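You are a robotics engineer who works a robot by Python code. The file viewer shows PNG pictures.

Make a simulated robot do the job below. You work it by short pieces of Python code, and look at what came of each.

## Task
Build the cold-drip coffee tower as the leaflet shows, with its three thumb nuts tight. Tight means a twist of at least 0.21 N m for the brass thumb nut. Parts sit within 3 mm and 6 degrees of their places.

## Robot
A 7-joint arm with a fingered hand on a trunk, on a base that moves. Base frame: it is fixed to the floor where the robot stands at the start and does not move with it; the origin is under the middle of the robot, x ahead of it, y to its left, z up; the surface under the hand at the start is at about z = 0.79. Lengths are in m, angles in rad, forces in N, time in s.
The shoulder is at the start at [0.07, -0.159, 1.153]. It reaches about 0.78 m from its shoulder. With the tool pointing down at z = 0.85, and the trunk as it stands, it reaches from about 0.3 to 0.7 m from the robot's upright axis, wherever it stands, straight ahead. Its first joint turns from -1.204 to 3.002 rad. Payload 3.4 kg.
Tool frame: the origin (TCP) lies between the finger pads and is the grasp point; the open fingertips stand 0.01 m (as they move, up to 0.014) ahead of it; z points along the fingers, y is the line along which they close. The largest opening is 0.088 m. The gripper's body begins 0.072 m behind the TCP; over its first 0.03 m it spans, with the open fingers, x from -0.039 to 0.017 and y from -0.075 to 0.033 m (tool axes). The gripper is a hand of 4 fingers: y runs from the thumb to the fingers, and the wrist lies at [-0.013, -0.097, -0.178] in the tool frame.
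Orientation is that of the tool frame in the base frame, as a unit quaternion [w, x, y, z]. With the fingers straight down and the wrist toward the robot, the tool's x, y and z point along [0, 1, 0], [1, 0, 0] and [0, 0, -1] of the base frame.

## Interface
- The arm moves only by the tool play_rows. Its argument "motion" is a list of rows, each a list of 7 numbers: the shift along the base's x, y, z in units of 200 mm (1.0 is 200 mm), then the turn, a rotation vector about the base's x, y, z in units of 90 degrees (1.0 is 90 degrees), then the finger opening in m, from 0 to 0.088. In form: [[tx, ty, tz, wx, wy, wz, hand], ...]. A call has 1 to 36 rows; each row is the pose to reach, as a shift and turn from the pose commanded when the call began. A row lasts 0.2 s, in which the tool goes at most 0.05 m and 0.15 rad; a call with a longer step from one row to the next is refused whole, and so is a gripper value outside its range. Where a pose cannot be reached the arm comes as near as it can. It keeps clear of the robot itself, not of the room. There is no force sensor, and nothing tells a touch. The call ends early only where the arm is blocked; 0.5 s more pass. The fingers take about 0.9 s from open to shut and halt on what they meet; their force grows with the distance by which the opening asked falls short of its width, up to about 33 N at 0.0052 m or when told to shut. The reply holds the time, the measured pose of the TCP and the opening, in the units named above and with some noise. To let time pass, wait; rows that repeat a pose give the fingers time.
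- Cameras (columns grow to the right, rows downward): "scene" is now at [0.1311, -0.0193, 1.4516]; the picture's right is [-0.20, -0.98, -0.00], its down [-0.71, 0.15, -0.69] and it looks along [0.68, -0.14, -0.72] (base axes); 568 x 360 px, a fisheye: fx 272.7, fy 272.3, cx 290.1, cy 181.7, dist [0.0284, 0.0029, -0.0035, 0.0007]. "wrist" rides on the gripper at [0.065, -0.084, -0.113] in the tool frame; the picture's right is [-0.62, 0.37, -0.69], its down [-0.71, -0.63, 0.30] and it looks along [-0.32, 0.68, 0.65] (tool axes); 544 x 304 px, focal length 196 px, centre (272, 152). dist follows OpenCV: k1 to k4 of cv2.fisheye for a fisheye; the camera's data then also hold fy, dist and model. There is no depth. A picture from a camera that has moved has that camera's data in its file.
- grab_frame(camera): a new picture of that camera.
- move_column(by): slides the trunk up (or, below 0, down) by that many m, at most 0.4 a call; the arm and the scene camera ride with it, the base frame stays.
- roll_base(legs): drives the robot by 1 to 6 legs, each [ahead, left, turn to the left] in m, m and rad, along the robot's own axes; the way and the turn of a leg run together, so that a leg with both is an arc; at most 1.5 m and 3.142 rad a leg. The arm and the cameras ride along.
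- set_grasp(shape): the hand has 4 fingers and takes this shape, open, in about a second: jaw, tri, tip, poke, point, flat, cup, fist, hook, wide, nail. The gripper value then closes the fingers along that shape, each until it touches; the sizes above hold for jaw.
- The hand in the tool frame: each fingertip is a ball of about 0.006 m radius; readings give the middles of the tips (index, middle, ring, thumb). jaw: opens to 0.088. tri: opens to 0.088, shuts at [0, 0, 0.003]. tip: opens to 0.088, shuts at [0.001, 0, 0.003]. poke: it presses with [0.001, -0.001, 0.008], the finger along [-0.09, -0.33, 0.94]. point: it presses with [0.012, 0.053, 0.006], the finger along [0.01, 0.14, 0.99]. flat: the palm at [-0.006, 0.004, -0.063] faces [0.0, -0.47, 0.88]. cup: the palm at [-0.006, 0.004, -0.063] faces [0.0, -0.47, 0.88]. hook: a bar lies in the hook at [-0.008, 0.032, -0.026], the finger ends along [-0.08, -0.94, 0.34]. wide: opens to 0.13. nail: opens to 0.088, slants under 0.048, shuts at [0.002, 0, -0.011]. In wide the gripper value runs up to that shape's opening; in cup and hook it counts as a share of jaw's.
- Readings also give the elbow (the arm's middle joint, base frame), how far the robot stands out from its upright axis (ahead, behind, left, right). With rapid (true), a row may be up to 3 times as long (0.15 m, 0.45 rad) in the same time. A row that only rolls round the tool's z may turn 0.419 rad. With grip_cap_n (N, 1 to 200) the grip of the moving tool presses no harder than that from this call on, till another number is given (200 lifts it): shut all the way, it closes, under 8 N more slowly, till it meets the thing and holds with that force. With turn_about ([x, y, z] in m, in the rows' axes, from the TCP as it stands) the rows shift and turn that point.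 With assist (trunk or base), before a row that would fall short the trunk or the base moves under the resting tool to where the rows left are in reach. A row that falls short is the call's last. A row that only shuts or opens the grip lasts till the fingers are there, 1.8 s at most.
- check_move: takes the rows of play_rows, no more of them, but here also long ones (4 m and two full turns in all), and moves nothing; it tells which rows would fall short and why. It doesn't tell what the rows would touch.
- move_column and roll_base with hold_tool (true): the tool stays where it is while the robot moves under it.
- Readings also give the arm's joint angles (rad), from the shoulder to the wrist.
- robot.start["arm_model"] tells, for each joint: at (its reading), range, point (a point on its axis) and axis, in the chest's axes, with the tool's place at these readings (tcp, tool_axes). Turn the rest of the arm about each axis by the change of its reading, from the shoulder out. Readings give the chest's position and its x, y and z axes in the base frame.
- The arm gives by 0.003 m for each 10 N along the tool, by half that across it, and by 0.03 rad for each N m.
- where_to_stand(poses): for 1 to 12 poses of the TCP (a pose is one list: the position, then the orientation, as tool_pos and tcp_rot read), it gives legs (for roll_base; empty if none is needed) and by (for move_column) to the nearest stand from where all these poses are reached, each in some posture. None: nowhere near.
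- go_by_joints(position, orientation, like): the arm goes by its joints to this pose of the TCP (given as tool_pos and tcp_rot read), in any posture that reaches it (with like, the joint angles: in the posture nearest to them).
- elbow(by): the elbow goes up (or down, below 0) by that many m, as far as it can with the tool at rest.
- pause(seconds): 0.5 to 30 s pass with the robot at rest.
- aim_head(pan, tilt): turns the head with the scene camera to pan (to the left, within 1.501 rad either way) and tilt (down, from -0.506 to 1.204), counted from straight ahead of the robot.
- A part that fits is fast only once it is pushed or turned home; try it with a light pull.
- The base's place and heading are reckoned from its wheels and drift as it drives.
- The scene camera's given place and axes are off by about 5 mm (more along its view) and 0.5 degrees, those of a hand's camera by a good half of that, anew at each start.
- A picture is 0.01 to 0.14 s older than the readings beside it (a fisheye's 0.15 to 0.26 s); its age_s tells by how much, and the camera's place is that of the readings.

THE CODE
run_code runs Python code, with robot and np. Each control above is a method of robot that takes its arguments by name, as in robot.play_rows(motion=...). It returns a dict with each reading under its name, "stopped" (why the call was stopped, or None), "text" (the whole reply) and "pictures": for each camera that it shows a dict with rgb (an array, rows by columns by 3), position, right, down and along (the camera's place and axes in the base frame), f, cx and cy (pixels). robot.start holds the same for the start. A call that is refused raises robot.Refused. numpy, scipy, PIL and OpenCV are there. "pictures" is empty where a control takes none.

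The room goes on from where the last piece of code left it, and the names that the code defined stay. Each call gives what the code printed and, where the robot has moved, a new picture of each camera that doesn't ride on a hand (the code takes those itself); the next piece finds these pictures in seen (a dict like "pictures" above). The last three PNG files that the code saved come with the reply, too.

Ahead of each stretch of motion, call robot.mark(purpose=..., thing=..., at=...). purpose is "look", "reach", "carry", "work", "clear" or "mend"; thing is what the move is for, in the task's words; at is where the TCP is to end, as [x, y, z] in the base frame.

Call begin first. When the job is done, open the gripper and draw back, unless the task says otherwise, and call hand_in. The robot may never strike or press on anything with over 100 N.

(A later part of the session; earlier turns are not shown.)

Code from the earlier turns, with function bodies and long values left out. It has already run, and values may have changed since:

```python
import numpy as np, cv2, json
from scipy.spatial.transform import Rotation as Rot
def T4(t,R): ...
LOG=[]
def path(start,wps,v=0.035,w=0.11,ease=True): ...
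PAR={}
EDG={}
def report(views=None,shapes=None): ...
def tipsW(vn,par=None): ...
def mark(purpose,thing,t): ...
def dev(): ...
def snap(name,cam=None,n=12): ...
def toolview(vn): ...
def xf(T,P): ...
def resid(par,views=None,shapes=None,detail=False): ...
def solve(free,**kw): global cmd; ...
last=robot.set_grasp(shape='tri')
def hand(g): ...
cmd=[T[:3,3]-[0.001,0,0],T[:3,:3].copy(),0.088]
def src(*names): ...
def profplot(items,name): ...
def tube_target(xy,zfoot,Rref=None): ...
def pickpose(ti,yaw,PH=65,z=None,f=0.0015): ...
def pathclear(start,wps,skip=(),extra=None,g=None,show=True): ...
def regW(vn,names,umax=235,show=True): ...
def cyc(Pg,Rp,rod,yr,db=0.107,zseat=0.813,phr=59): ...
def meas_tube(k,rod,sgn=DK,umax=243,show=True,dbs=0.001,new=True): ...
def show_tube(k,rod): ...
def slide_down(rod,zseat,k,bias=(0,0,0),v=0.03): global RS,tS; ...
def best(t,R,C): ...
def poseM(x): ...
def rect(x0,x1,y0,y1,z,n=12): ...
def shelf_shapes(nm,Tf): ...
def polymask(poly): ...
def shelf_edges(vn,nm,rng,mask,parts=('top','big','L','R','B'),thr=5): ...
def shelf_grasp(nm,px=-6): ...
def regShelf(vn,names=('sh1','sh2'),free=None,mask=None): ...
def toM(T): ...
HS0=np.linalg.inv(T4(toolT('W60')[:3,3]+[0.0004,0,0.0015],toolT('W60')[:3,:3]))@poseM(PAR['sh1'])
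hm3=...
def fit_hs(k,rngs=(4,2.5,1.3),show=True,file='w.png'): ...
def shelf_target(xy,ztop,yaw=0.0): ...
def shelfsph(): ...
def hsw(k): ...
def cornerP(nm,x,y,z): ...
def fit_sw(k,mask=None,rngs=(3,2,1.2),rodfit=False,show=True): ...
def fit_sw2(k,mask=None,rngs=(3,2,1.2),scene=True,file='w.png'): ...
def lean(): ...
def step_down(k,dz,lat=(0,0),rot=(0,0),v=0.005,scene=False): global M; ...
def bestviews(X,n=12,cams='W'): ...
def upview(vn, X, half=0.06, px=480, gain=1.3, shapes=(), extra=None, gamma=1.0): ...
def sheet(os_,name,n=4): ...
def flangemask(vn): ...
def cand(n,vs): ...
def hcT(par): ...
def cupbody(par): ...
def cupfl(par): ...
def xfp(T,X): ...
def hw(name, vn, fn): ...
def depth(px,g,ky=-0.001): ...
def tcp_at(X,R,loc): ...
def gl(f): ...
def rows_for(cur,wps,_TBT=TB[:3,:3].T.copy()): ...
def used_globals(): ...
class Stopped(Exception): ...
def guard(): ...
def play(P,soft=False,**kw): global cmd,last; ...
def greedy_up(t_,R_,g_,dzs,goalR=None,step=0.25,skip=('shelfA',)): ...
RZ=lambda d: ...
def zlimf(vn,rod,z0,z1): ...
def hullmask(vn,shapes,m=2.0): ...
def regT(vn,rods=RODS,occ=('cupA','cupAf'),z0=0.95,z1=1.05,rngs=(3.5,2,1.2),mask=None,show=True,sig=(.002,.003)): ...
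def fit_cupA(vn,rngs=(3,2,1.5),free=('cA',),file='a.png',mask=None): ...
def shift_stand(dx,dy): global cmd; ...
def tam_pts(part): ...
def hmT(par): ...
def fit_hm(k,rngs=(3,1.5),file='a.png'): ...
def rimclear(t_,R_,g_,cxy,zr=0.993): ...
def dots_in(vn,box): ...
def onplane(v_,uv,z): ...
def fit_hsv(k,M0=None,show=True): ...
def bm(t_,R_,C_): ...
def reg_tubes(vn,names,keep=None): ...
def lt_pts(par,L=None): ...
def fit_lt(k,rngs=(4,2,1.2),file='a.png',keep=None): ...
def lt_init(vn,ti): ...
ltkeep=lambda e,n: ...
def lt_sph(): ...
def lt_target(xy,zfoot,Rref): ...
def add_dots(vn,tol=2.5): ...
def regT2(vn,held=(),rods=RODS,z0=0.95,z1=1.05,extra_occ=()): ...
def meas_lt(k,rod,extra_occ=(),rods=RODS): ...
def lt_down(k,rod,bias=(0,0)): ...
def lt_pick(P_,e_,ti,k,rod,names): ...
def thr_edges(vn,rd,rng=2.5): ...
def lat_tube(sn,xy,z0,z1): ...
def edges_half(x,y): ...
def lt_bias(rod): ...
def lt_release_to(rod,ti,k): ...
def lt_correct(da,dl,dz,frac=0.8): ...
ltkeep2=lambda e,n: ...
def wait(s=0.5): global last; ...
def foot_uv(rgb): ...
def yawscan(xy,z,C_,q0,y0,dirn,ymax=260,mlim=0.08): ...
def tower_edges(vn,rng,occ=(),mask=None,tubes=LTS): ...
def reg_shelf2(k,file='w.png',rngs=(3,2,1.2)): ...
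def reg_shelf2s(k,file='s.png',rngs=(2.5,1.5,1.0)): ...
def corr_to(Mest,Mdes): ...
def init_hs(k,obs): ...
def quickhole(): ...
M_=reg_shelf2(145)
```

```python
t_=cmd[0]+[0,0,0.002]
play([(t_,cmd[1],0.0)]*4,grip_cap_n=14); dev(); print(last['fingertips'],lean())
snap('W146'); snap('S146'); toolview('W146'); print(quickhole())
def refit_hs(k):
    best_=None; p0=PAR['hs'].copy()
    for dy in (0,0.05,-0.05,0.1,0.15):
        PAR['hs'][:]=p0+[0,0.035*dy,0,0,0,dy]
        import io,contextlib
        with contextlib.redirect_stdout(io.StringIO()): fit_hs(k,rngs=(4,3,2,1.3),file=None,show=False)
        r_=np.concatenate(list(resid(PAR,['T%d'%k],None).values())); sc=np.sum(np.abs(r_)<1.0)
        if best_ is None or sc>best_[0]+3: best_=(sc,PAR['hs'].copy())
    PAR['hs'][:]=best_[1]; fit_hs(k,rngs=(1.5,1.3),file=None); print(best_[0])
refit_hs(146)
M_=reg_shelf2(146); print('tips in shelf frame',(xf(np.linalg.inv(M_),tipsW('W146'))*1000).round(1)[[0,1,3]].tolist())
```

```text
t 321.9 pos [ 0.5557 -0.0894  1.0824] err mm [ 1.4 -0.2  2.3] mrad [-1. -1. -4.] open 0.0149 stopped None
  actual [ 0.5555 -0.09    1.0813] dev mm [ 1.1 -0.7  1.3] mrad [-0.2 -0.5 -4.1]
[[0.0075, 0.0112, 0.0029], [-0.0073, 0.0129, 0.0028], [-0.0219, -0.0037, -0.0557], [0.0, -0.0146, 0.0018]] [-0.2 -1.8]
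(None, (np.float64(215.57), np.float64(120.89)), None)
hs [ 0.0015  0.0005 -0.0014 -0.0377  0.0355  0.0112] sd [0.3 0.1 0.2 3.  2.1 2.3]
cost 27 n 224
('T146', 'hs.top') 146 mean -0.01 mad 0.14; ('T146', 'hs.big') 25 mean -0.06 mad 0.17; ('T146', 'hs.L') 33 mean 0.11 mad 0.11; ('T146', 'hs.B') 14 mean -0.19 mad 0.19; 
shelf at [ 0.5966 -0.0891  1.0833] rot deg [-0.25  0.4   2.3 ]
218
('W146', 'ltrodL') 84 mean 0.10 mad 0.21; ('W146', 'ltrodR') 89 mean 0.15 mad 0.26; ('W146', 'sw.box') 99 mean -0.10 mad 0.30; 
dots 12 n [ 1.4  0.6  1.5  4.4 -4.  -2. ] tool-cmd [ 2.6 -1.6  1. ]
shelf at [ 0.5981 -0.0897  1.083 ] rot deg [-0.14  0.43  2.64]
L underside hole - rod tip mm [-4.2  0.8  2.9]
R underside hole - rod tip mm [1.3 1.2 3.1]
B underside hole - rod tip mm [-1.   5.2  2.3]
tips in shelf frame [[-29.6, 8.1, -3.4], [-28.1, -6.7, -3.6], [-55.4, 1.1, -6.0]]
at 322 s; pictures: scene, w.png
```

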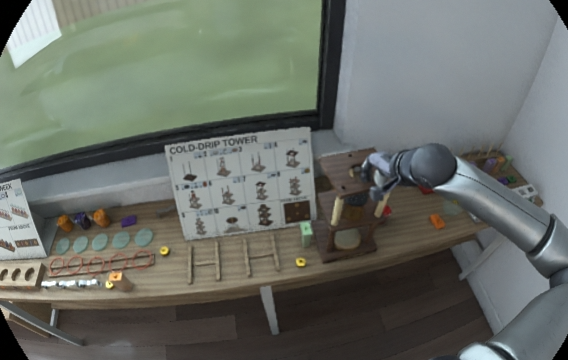

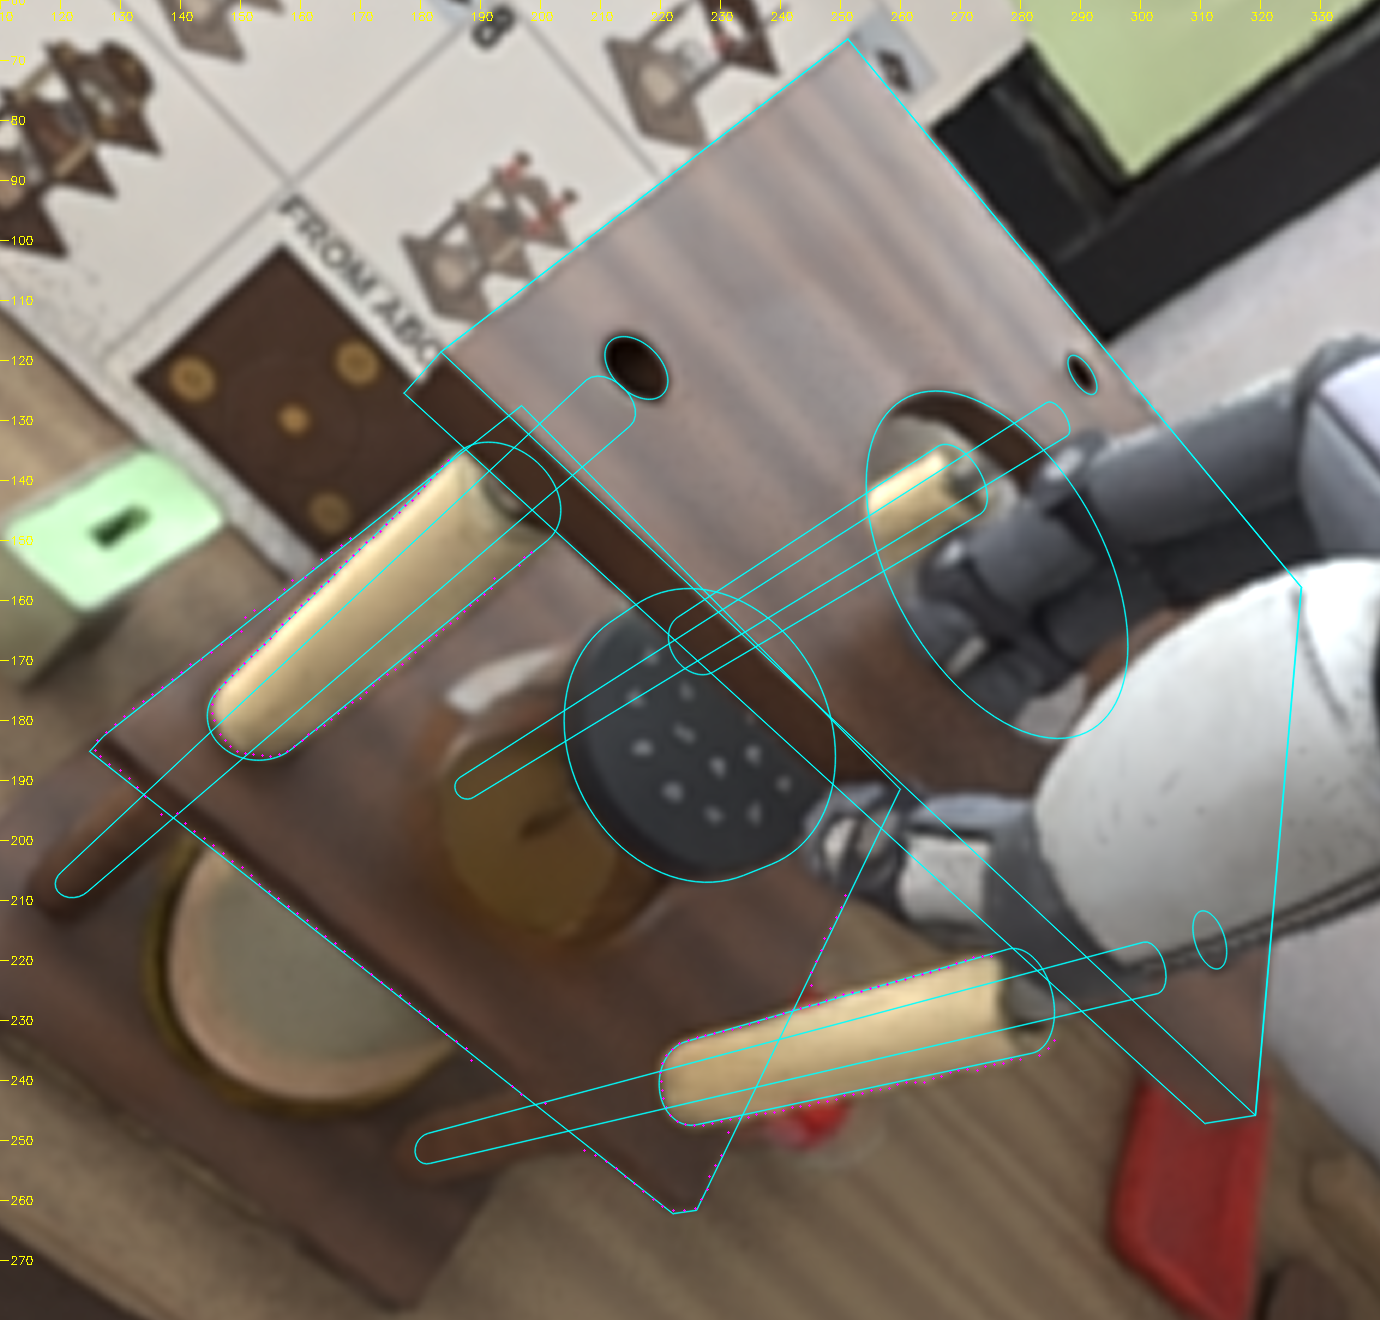

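```python
for i_ in range(2):
    wait(0.5); print([last['fingertips'][i] for i in (0,1,3)],quickhole())
```

```text
t 322.4
[[0.0075, 0.0112, 0.0029], [-0.0073, 0.0129, 0.0028], [0.0, -0.0146, 0.0018]] (None, (np.float64(215.57), np.float64(120.94)), None)
t 322.9
[[0.0075, 0.0112, 0.0029], [-0.0073, 0.0129, 0.0028], [0.0, -0.0146, 0.0018]] (None, (np.float64(215.66), np.float64(120.96)), None)
at 323 s; pictures: scene
```

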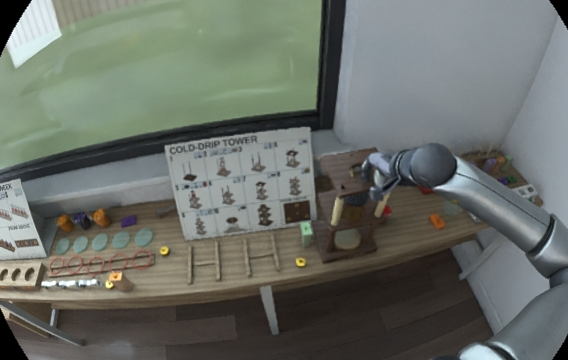

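```python
snap('W147'); toolview('W147'); fit_hs(147,rngs=(2,1.3),file=None,show=False); M_=reg_shelf2(147,file=None)
Md_=T4(np.r_[0.5993,-0.0922,1.0712+0.009+0.002],Rot.from_rotvec(np.radians([0,-0.3,0])).as_matrix())
t_,R_=corr_to(M_,Md_); print(t_,(t_-cmd[0])*1000); mark('carry','second shelf',t_)
P_=path(cmd,[(t_,R_,0.0)],0.004,0.016); P_+=[P_[-1]]*2
play(P_); dev(); print(last['fingertips'],lean())
snap('W148'); snap('S148'); toolview('W148'); fit_hs(148,file=None,show=False); print(PAR['hs'].round(4))
M_=reg_shelf2(148); M2_=reg_shelf2s(148)
```

```text
shelf at [ 0.5965 -0.0893  1.0834] rot deg [-0.28 -0.2   2.05]
('W147', 'ltrodL') 87 mean 0.10 mad 0.16; ('W147', 'ltrodR') 91 mean 0.21 mad 0.27; ('W147', 'sw.box') 95 mean -0.12 mad 0.32; 
dots 11 n [ 1.2  0.6  1.6  4.2 -4.  -1.7] tool-cmd [ 2.6 -1.6  0.7]
shelf at [ 0.598  -0.0899  1.0829] rot deg [-0.15 -0.17  2.37]
L underside hole - rod tip mm [-3.9  0.8  2.5]
R underside hole - rod tip mm [1.  1.2 2.8]
B underside hole - rod tip mm [-1.   4.7  2.9]
[ 0.55569772 -0.08972853  1.07924433] [ 1.36052817 -0.45774856 -0.83081615]
t 324.2 pos [ 0.5559 -0.0903  1.0796] err mm [ 0.2 -0.6  0.4] mrad [-2. -3.  2.] open 0.0145 stopped None
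  actual [ 0.5563 -0.0907  1.0792] dev mm [ 0.6 -1.  -0. ] mrad [-1.8 -2.3  2. ]
[[0.0075, 0.0112, 0.0029], [-0.0078, 0.0125, 0.0023], [-0.0219, -0.0037, -0.0557], [0.0, -0.0146, 0.0018]] [-0.2 -1.8]
shelf at [ 0.597  -0.0919  1.0819] rot deg [-0.15 -0.15 -0.41]
[ 0.001  -0.0001 -0.0008 -0.0374  0.0298 -0.0008]
('W148', 'ltrodL') 76 mean 0.00 mad 0.23; ('W148', 'ltrodR') 89 mean 0.10 mad 0.28; ('W148', 'ltrodB') 1 [0.3]; ('W148', 'sw.box') 111 mean -0.08 mad 0.33; 
dots 11 n [ 0.9 -0.1  2.3  2.7 -0.9 -1.1] tool-cmd [ 2.9 -1.9 -0.6]
shelf at [ 0.5993 -0.0926  1.0814] rot deg [-0.13 -0.2  -0.24]
L underside hole - rod tip mm [ 0.  -0.5  1. ]
R underside hole - rod tip mm [-0.5 -0.2  1.2]
B underside hole - rod tip mm [ 0.3 -0.7  1.4]
('W148', 'ltrodL') 76 mean 0.06 mad 0.19; ('W148', 'ltrodR') 89 mean 0.15 mad 0.28; ('W148', 'ltrodB') 1 [0.4]; ('W148', 'sw.box') 111 mean -0.08 mad 0.34; ('S148', 'ltrodL') 64 mean 0.03 mad 0.21; ('S148', 'ltrodR') 45 mean 0.03 mad 0.15; ('S148', 'svA') 31 mean -0.13 mad 0.17; ('S148', 'hw148.top') 81 mean 0.09 mad 0.24; 
n [ 0.6 -0.1  2.4  2.4 -0.1 -1.5] [ 1.8 -2.   1.4  0.6 -2.3  1.7] tool-cmd [ 3.  -1.8 -0.8]
shelf at [ 0.5993 -0.0925  1.0812] rot deg [-0.18 -0.21 -0.26]
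L underside hole - rod tip mm [ 0.1 -0.4  0.7]
R underside hole - rod tip mm [-0.4 -0.1  1.1]
B underside hole - rod tip mm [ 0.3 -0.6  1.2]
at 324 s; pictures: scene, w.png, s.png
```

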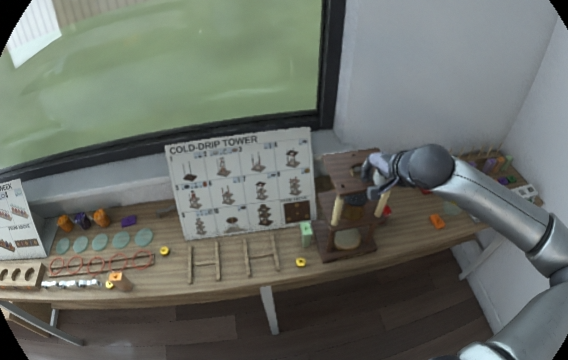

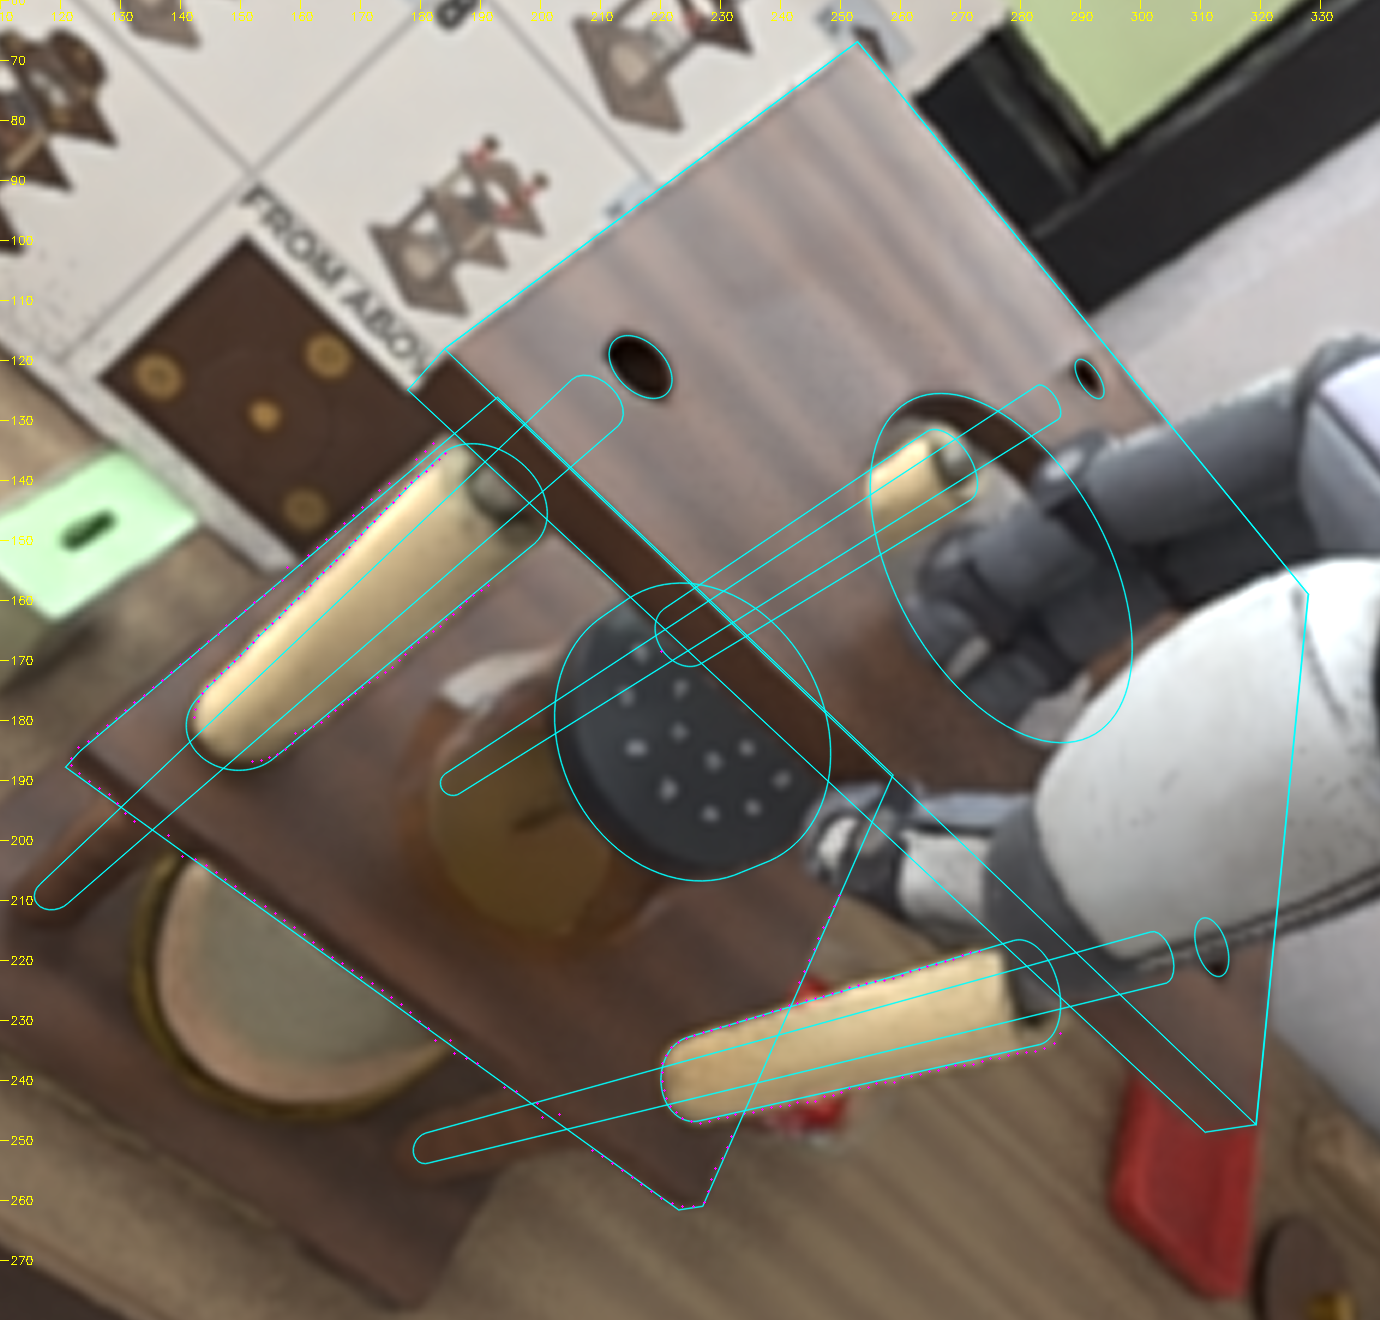

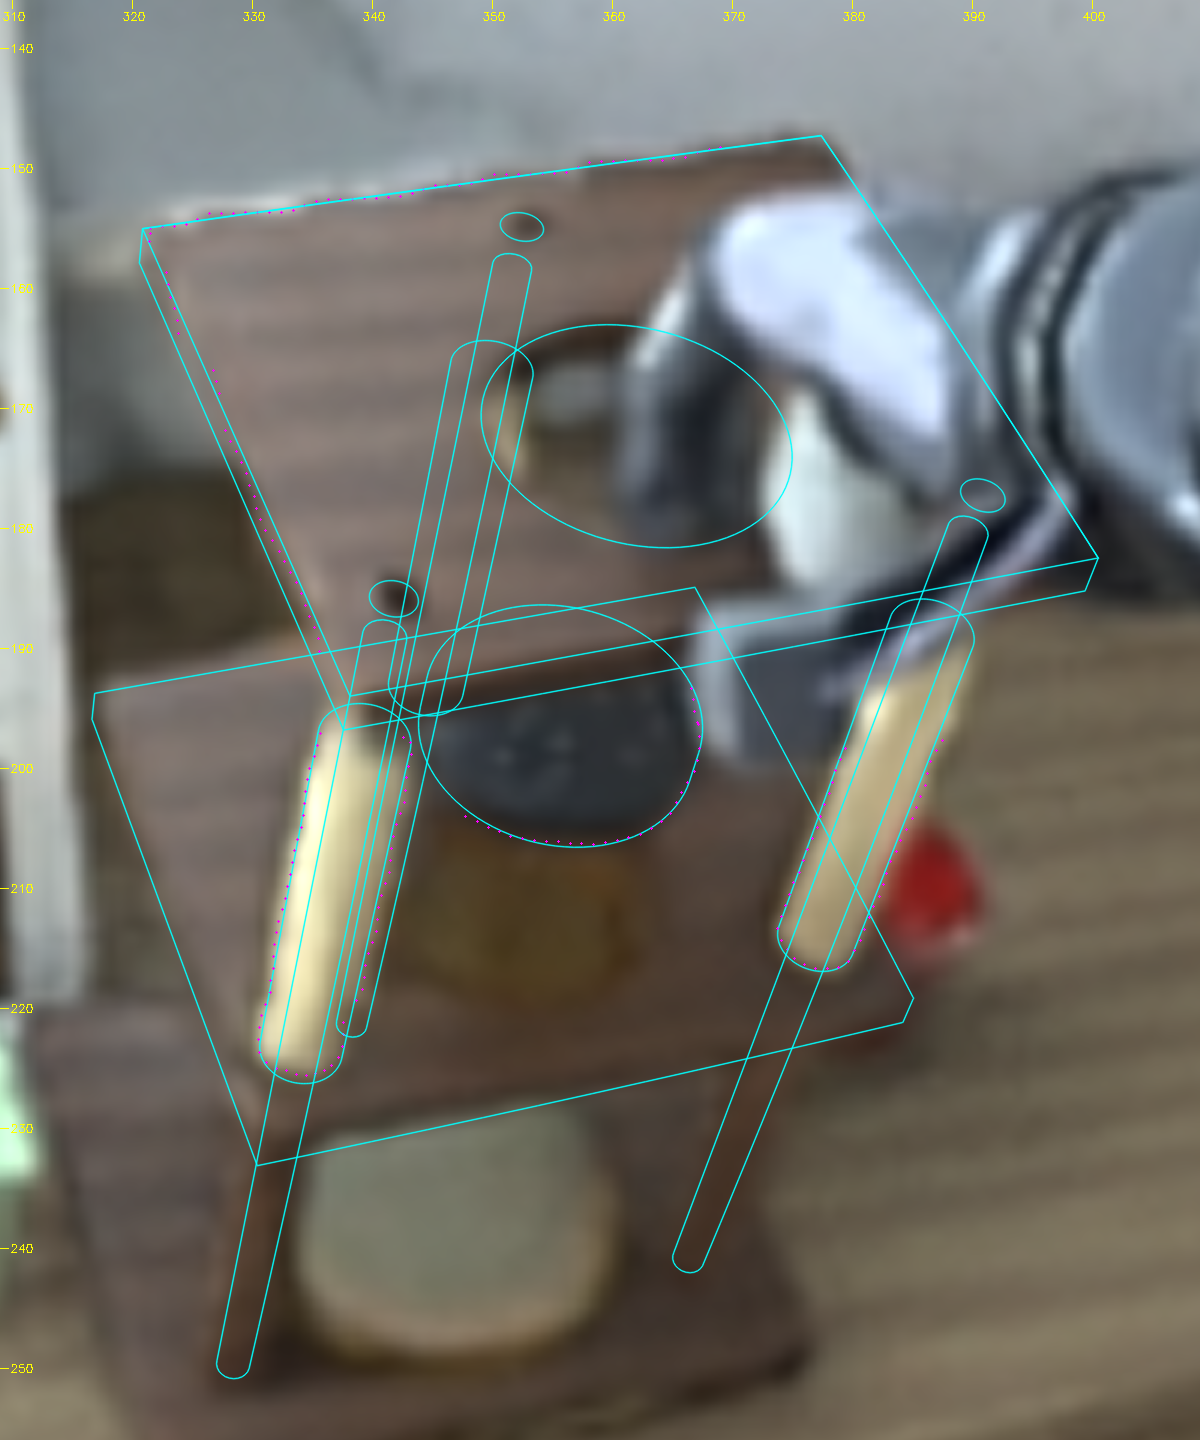

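```python
t1_=cmd[0]+[0.0002,0.0005,-0.0015]; t2_=t1_-[0,0,0.003]
play([(t1_,cmd[1],0.0),((t1_+t2_)/2,cmd[1],0.0),(t2_,cmd[1],0.0),(t2_,cmd[1],0.0)]); dev(); print(last['fingertips'],lean())
snap('W149'); snap('S149'); toolview('W149'); refit_hs(149); print(PAR['hs'].round(4))
M_=reg_shelf2(149)
```

```text
t 325.2 pos [ 0.5562 -0.0878  1.0744] err mm [ 0.3  1.4 -0.3] mrad [ 1. -0.  4.] open 0.0145 stopped None
  actual [ 0.5567 -0.0894  1.0746] dev mm [ 0.8 -0.2 -0.2] mrad [0.9 0.4 2.1]
[[0.0075, 0.0112, 0.0029], [-0.0078, 0.0125, 0.0023], [-0.0219, -0.0037, -0.0557], [0.0, -0.0146, 0.0018]] [-0.2 -1.8]
hs [ 0.0008 -0.0002 -0.0007 -0.0326  0.0319 -0.0008] sd [0.3 0.1 0.2 3.  2.1 2.3]
cost 25 n 229
('T149', 'hs.top') 154 mean -0.02 mad 0.20; ('T149', 'hs.big') 24 mean -0.11 mad 0.17; ('T149', 'hs.L') 33 mean 0.07 mad 0.17; ('T149', 'hs.B') 12 mean -0.17 mad 0.17; 
shelf at [ 0.5972 -0.0907  1.0773] rot deg [ 0.27  0.12 -0.4 ]
217
[ 0.0008 -0.0002 -0.0007 -0.0326  0.0319 -0.0008]
('W149', 'ltrodL') 91 mean -0.01 mad 0.38; ('W149', 'ltrodR') 87 mean 0.13 mad 0.28; ('W149', 'sw.box') 108 mean -0.07 mad 0.30; 
dots 10 n [ 1.6  0.2  2.3  3.3 -1.9 -3. ] tool-cmd [ 3.1 -1.7 -0.5]
shelf at [ 0.5995 -0.0919  1.077 ] rot deg [ 0.26  0.13 -0.12]
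L underside hole - rod tip mm [ 0.1  0.2 -2.8]
R underside hole - rod tip mm [-0.2  0.5 -3.4]
B underside hole - rod tip mm [ 0.5  0.2 -3.3]
at 325 s; pictures: scene, w.png
```

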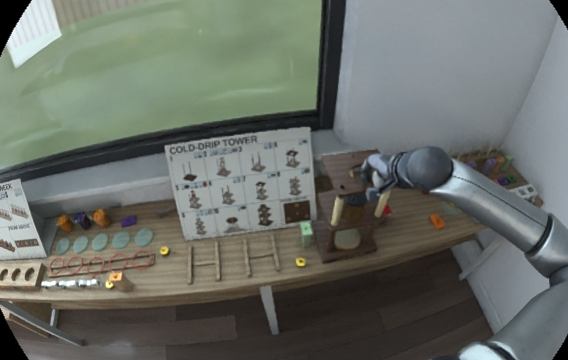

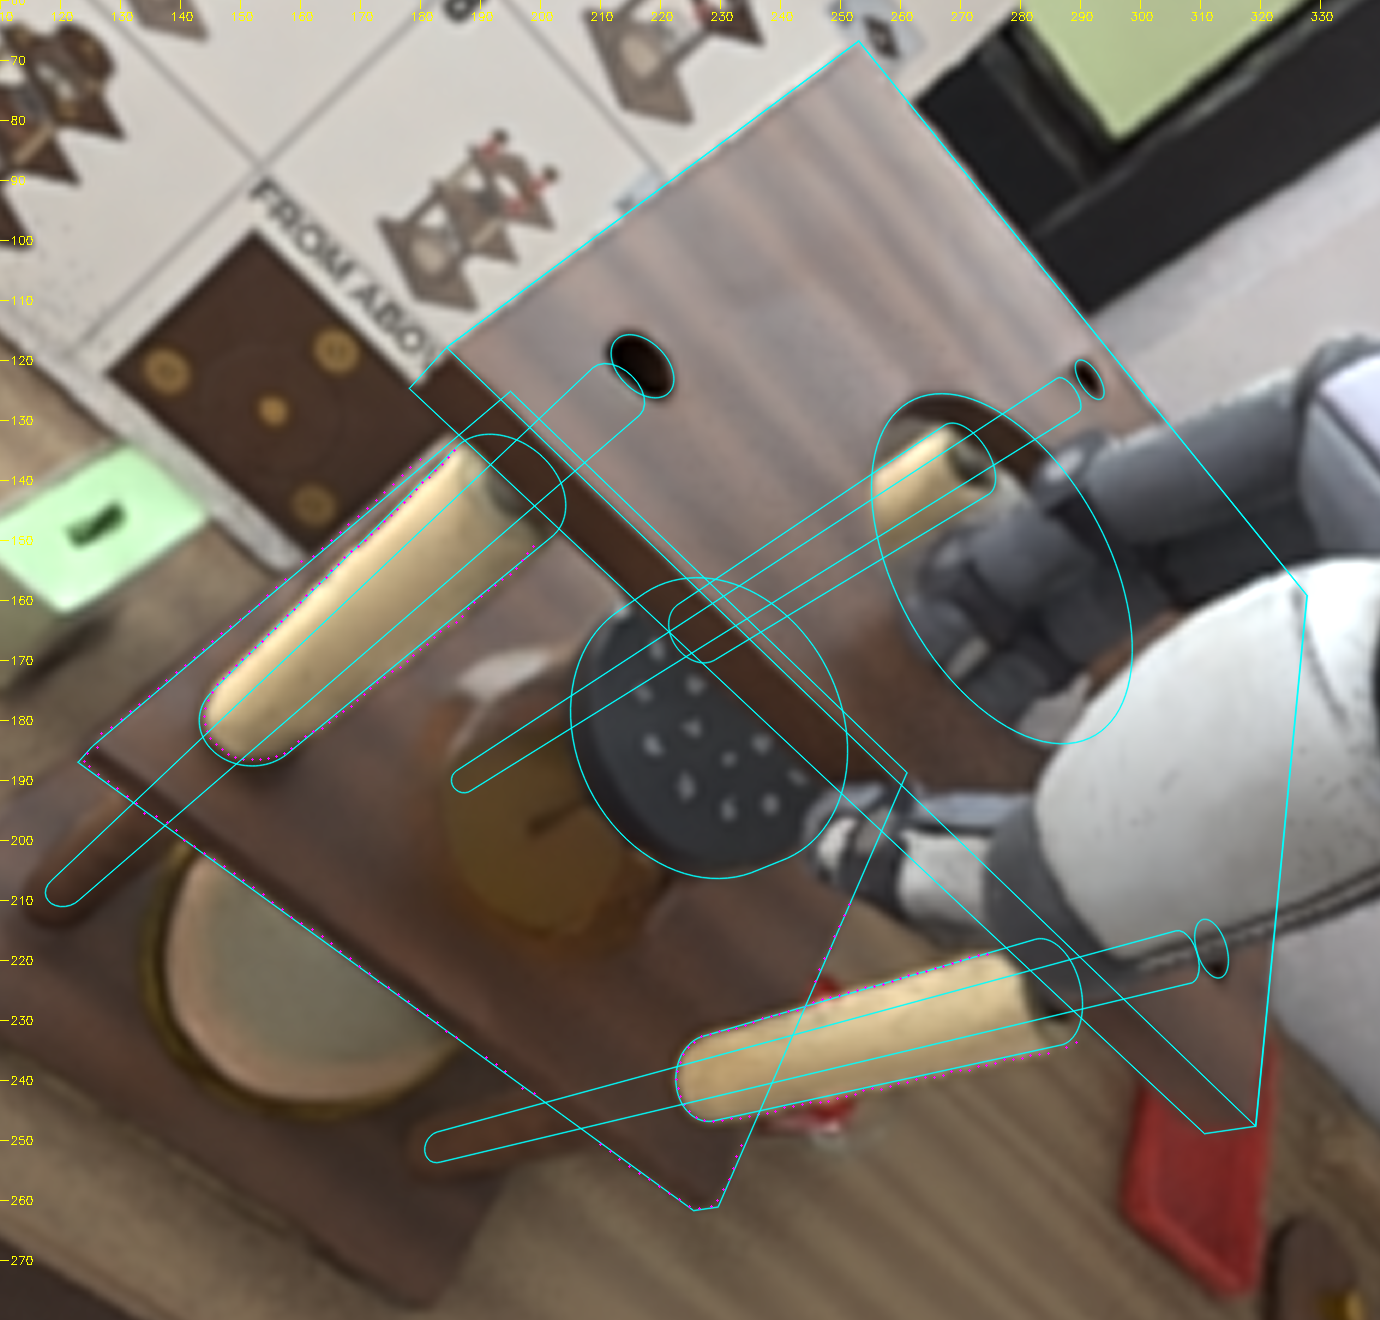

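```python
t2_=cmd[0]+[-0.0001,-0.0002,-0.008]
P_=path(cmd,[(t2_,cmd[1],0.0)],0.003,0.02); P_+=[P_[-1]]
play(P_); dev(); print(last['fingertips'],lean())
snap('W150'); snap('S150'); toolview('W150'); refit_hs(150); print(PAR['hs'].round(4))
M_=reg_shelf2(150)
```

```text
t 326.2 pos [ 0.5568 -0.0889  1.0672] err mm [1.  0.6 0.5] mrad [-1. -1.  2.] open 0.0141 stopped None
  actual [ 0.5566 -0.0898  1.067 ] dev mm [ 0.8 -0.4  0.3] mrad [-0.3 -1.3  1.9]
[[0.0069, 0.0133, 0.0027], [-0.0078, 0.0125, 0.0023], [-0.0219, -0.0037, -0.0557], [0.0, -0.0146, 0.0018]] [-0.1 -1.8]
hs [ 0.0014 -0.0001 -0.0007 -0.0591  0.0157 -0.0086] sd [0.3 0.1 0.2 3.6 2.7 2.8]
cost 65 n 208
('T150', 'hs.top') 158 mean -0.19 mad 0.20; ('T150', 'hs.big') 25 mean -0.16 mad 0.17; ('T150', 'hs.L') 15 mean 0.45 mad 0.45; ('T150', 'hs.B') 4 mean 0.68 mad 0.68; 
shelf at [ 0.5977 -0.091   1.0698] rot deg [-1.3  -0.89 -0.89]
182
[ 0.0014 -0.0001 -0.0007 -0.0591  0.0157 -0.0086]
('W150', 'ltrodL') 82 mean 0.07 mad 0.18; ('W150', 'ltrodR') 84 mean 0.14 mad 0.19; ('W150', 'sw.box') 111 mean -0.18 mad 0.33; 
dots 6 n [ 1.3  0.3  2.1  3.8 -2.6 -1.7] tool-cmd [ 2.9 -1.5 -0.2]
shelf at [ 0.5997 -0.0919  1.0694] rot deg [-1.23 -0.9  -0.62]
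L underside hole - rod tip mm [  1.    0.2 -12.6]
R underside hole - rod tip mm [ -0.3   0.5 -10. ]
B underside hole - rod tip mm [ 0.8 -0.6 -9.9]
at 326 s; pictures: scene, w.png
```

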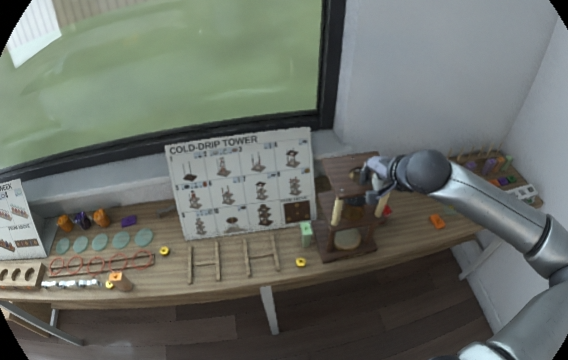

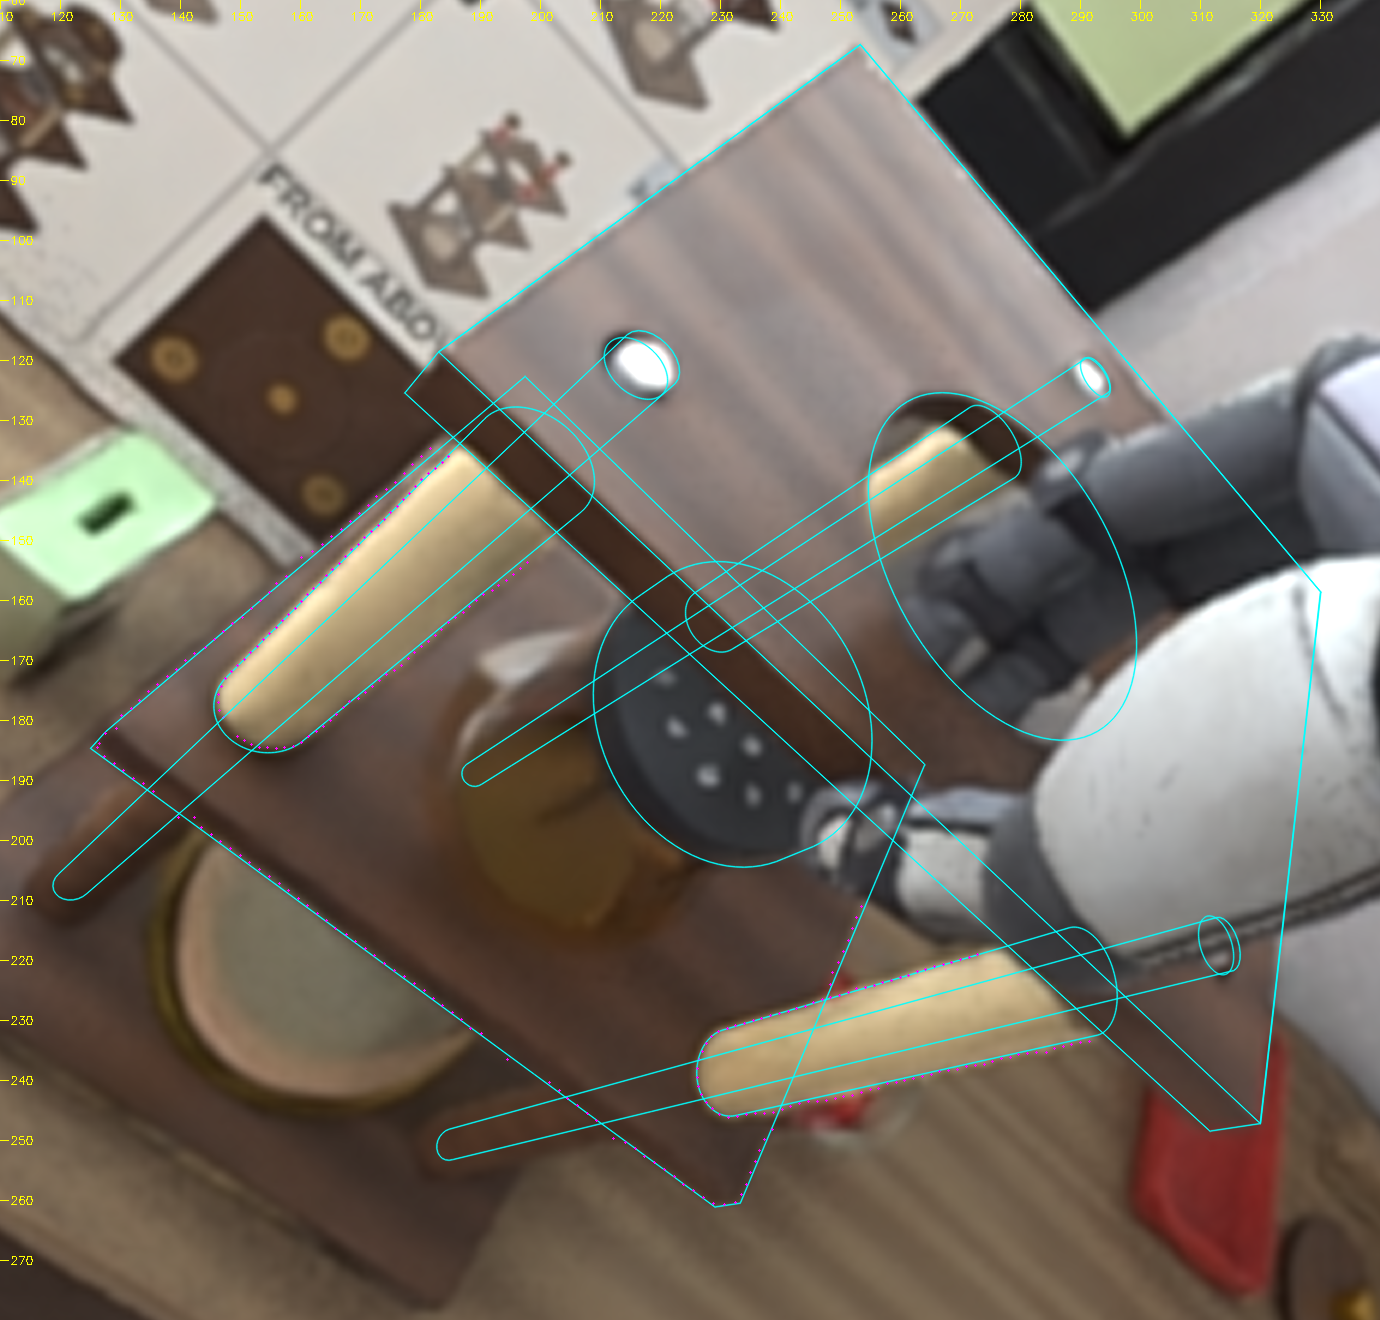

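```python
def fit_hs2(k,rngs=(3,2,1.3)):
    tv='T%d'%k
    for q in list(EDG):
        if q[1].startswith('hs'): del EDG[q]
    for rng in rngs:
        shelf_edges(tv,'hs',rng,hm3,parts=('top','big')); solve(['hs'],views=[tv],show=False)
    report(views=[tv]); print(PAR['hs'].round(4))
PAR['hs'][:]=[0.0008,-0.0002,-0.0007,-0.0326,0.0319,-0.0008]
fit_hs2(150); M_=reg_shelf2(150,file=None)
if abs(toM(M_)[3:5]).max()<0.025:
    t2_=cmd[0]+[-0.0002,0.0,-0.008]
    P_=path(cmd,[(t2_,cmd[1],0.0)],0.003,0.02); P_+=[P_[-1]]
    play(P_); dev(); print(last['fingertips'],lean())
    snap('W151'); snap('S151'); toolview('W151'); fit_hs2(151); M_=reg_shelf2(151)
```

```text
('T150', 'hs.top') 156 mean -0.04 mad 0.09; ('T150', 'hs.big') 25 mean -0.06 mad 0.18; 
[ 0.0014 -0.0003 -0.0009 -0.0511  0.0218 -0.006 ]
('W150', 'ltrodL') 81 mean -0.11 mad 0.11; ('W150', 'ltrodR') 84 mean -0.04 mad 0.20; ('W150', 'sw.box') 109 mean -0.03 mad 0.21; 
dots 7 n [ 1.3 -0.7  2.1  0.2 -2.8 -4.8] tool-cmd [ 3.1 -1.2  0.1]
shelf at [ 0.6    -0.0918  1.0693] rot deg [-0.96 -0.36 -0.5 ]
L underside hole - rod tip mm [  1.    0.3 -12.1]
R underside hole - rod tip mm [  0.    0.6 -10.1]
B underside hole - rod tip mm [  1.   -0.3 -10.5]
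t 327.3 pos [ 0.5565 -0.089   1.0608] err mm [0.9 0.5 2.1] mrad [-0.  1.  4.] open 0.014 stopped None
  actual [ 0.5565 -0.0901  1.0605] dev mm [ 0.9 -0.6  1.7] mrad [-0.5 -1.1  2.3]
[[0.0069, 0.0133, 0.0027], [-0.0078, 0.0125, 0.0023], [-0.0219, -0.0037, -0.0557], [0.0, -0.0146, 0.0018]] [-0.1 -2. ]
('T151', 'hs.top') 113 mean 0.03 mad 0.31; ('T151', 'hs.big') 26 mean -0.12 mad 0.26; 
[ 0.0033 -0.0009 -0.0038 -0.0363 -0.0331 -0.0074]
('W151', 'ltrodL') 75 mean 0.09 mad 0.21; ('W151', 'ltrodR') 77 mean 0.22 mad 0.22; ('W151', 'sw.box') 109 mean 0.03 mad 0.32; 
dots 3 n [ 0.4  0.8  2.7  4.7 -1.6 -2.7] tool-cmd [ 3.  -1.7  0.2]
shelf at [ 0.6017 -0.0928  1.0587] rot deg [-0.   -3.74 -0.52]
L underside hole - rod tip mm [  3.4  -0.5 -23.4]
R underside hole - rod tip mm [  2.3  -0.2 -23.4]
B underside hole - rod tip mm [  3.1  -1.1 -17.5]
at 327 s; pictures: scene, w.png
```

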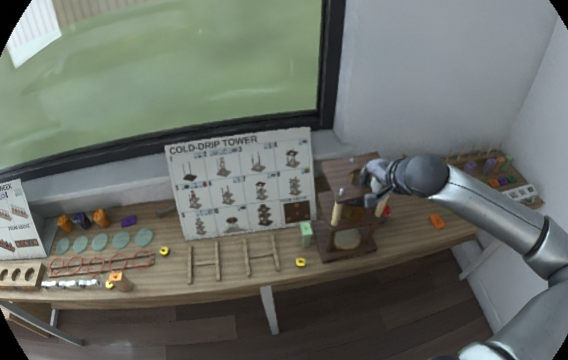

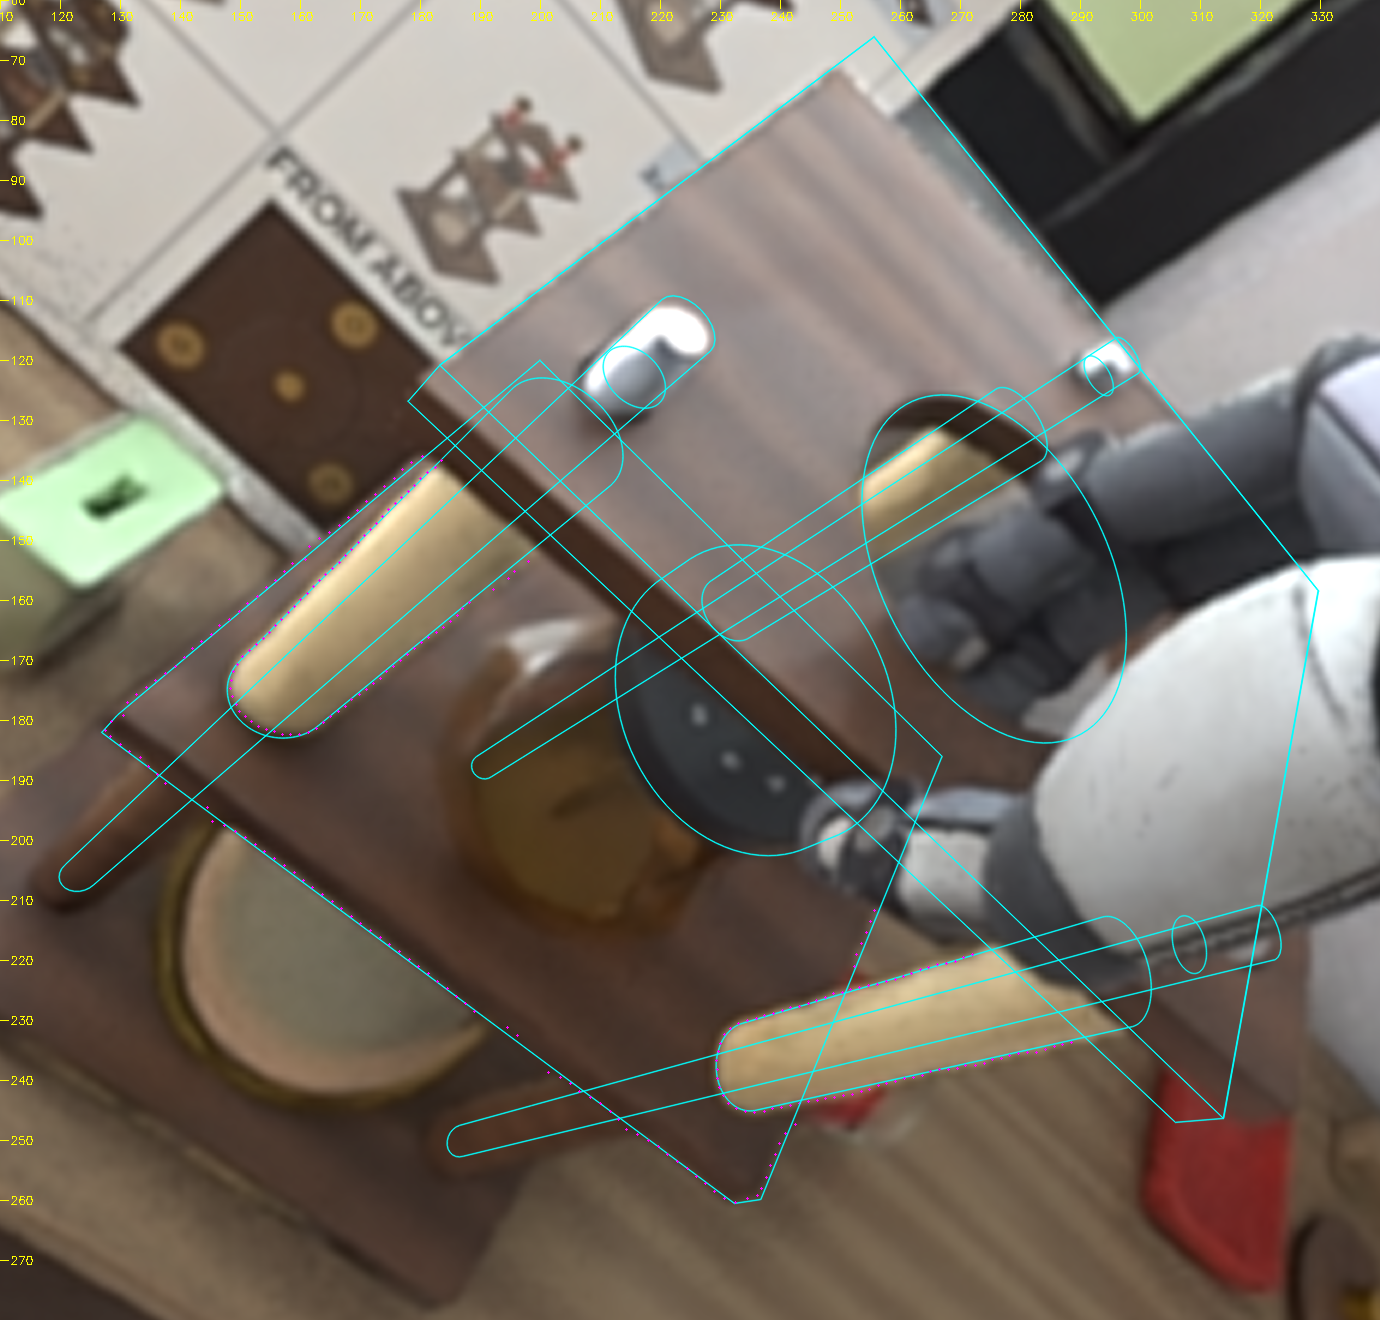

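```python
PAR['hs'][:]=[0.001,-0.0003,-0.0009,-0.1,0.03,0]
init_hs(151,[([-0.03,0.06,0],(212.5,124)),([0.075,0.075,0],(249.3,71)),([-0.05,0.075,0],(179.5,122.5)),([-0.05,-0.075,0],(325,246))])
fit_hs2(151); M_=reg_shelf2(151)
```

```text
res [ 0.2 -0.1 -0.   0.  -0.1  0.  -0.  -0.  -0.   0.2 -0.1] [ 0.0011  0.0004 -0.001  -0.1276  0.0308 -0.0057]
('T151', 'hs.top') 154 mean -0.01 mad 0.14; ('T151', 'hs.big') 26 mean 0.08 mad 0.20; 
[ 0.0013  0.0002 -0.0004 -0.1383  0.0192 -0.0022]
('W151', 'ltrodL') 72 mean -0.10 mad 0.15; ('W151', 'ltrodR') 82 mean 0.07 mad 0.14; ('W151', 'sw.box') 108 mean 0.03 mad 0.25; 
dots 3 n [ 0.3 -0.1  2.8  1.2 -1.8 -6. ] tool-cmd [ 3.2 -1.5  0.4]
shelf at [ 0.5998 -0.0916  1.0622] rot deg [-6.03 -0.55 -0.28]
L underside hole - rod tip mm [  0.7  -0.7 -24.6]
R underside hole - rod tip mm [  0.    0.2 -12. ]
B underside hole - rod tip mm [  0.9  -0.6 -17.4]
at 327 s; pictures: w.png
```

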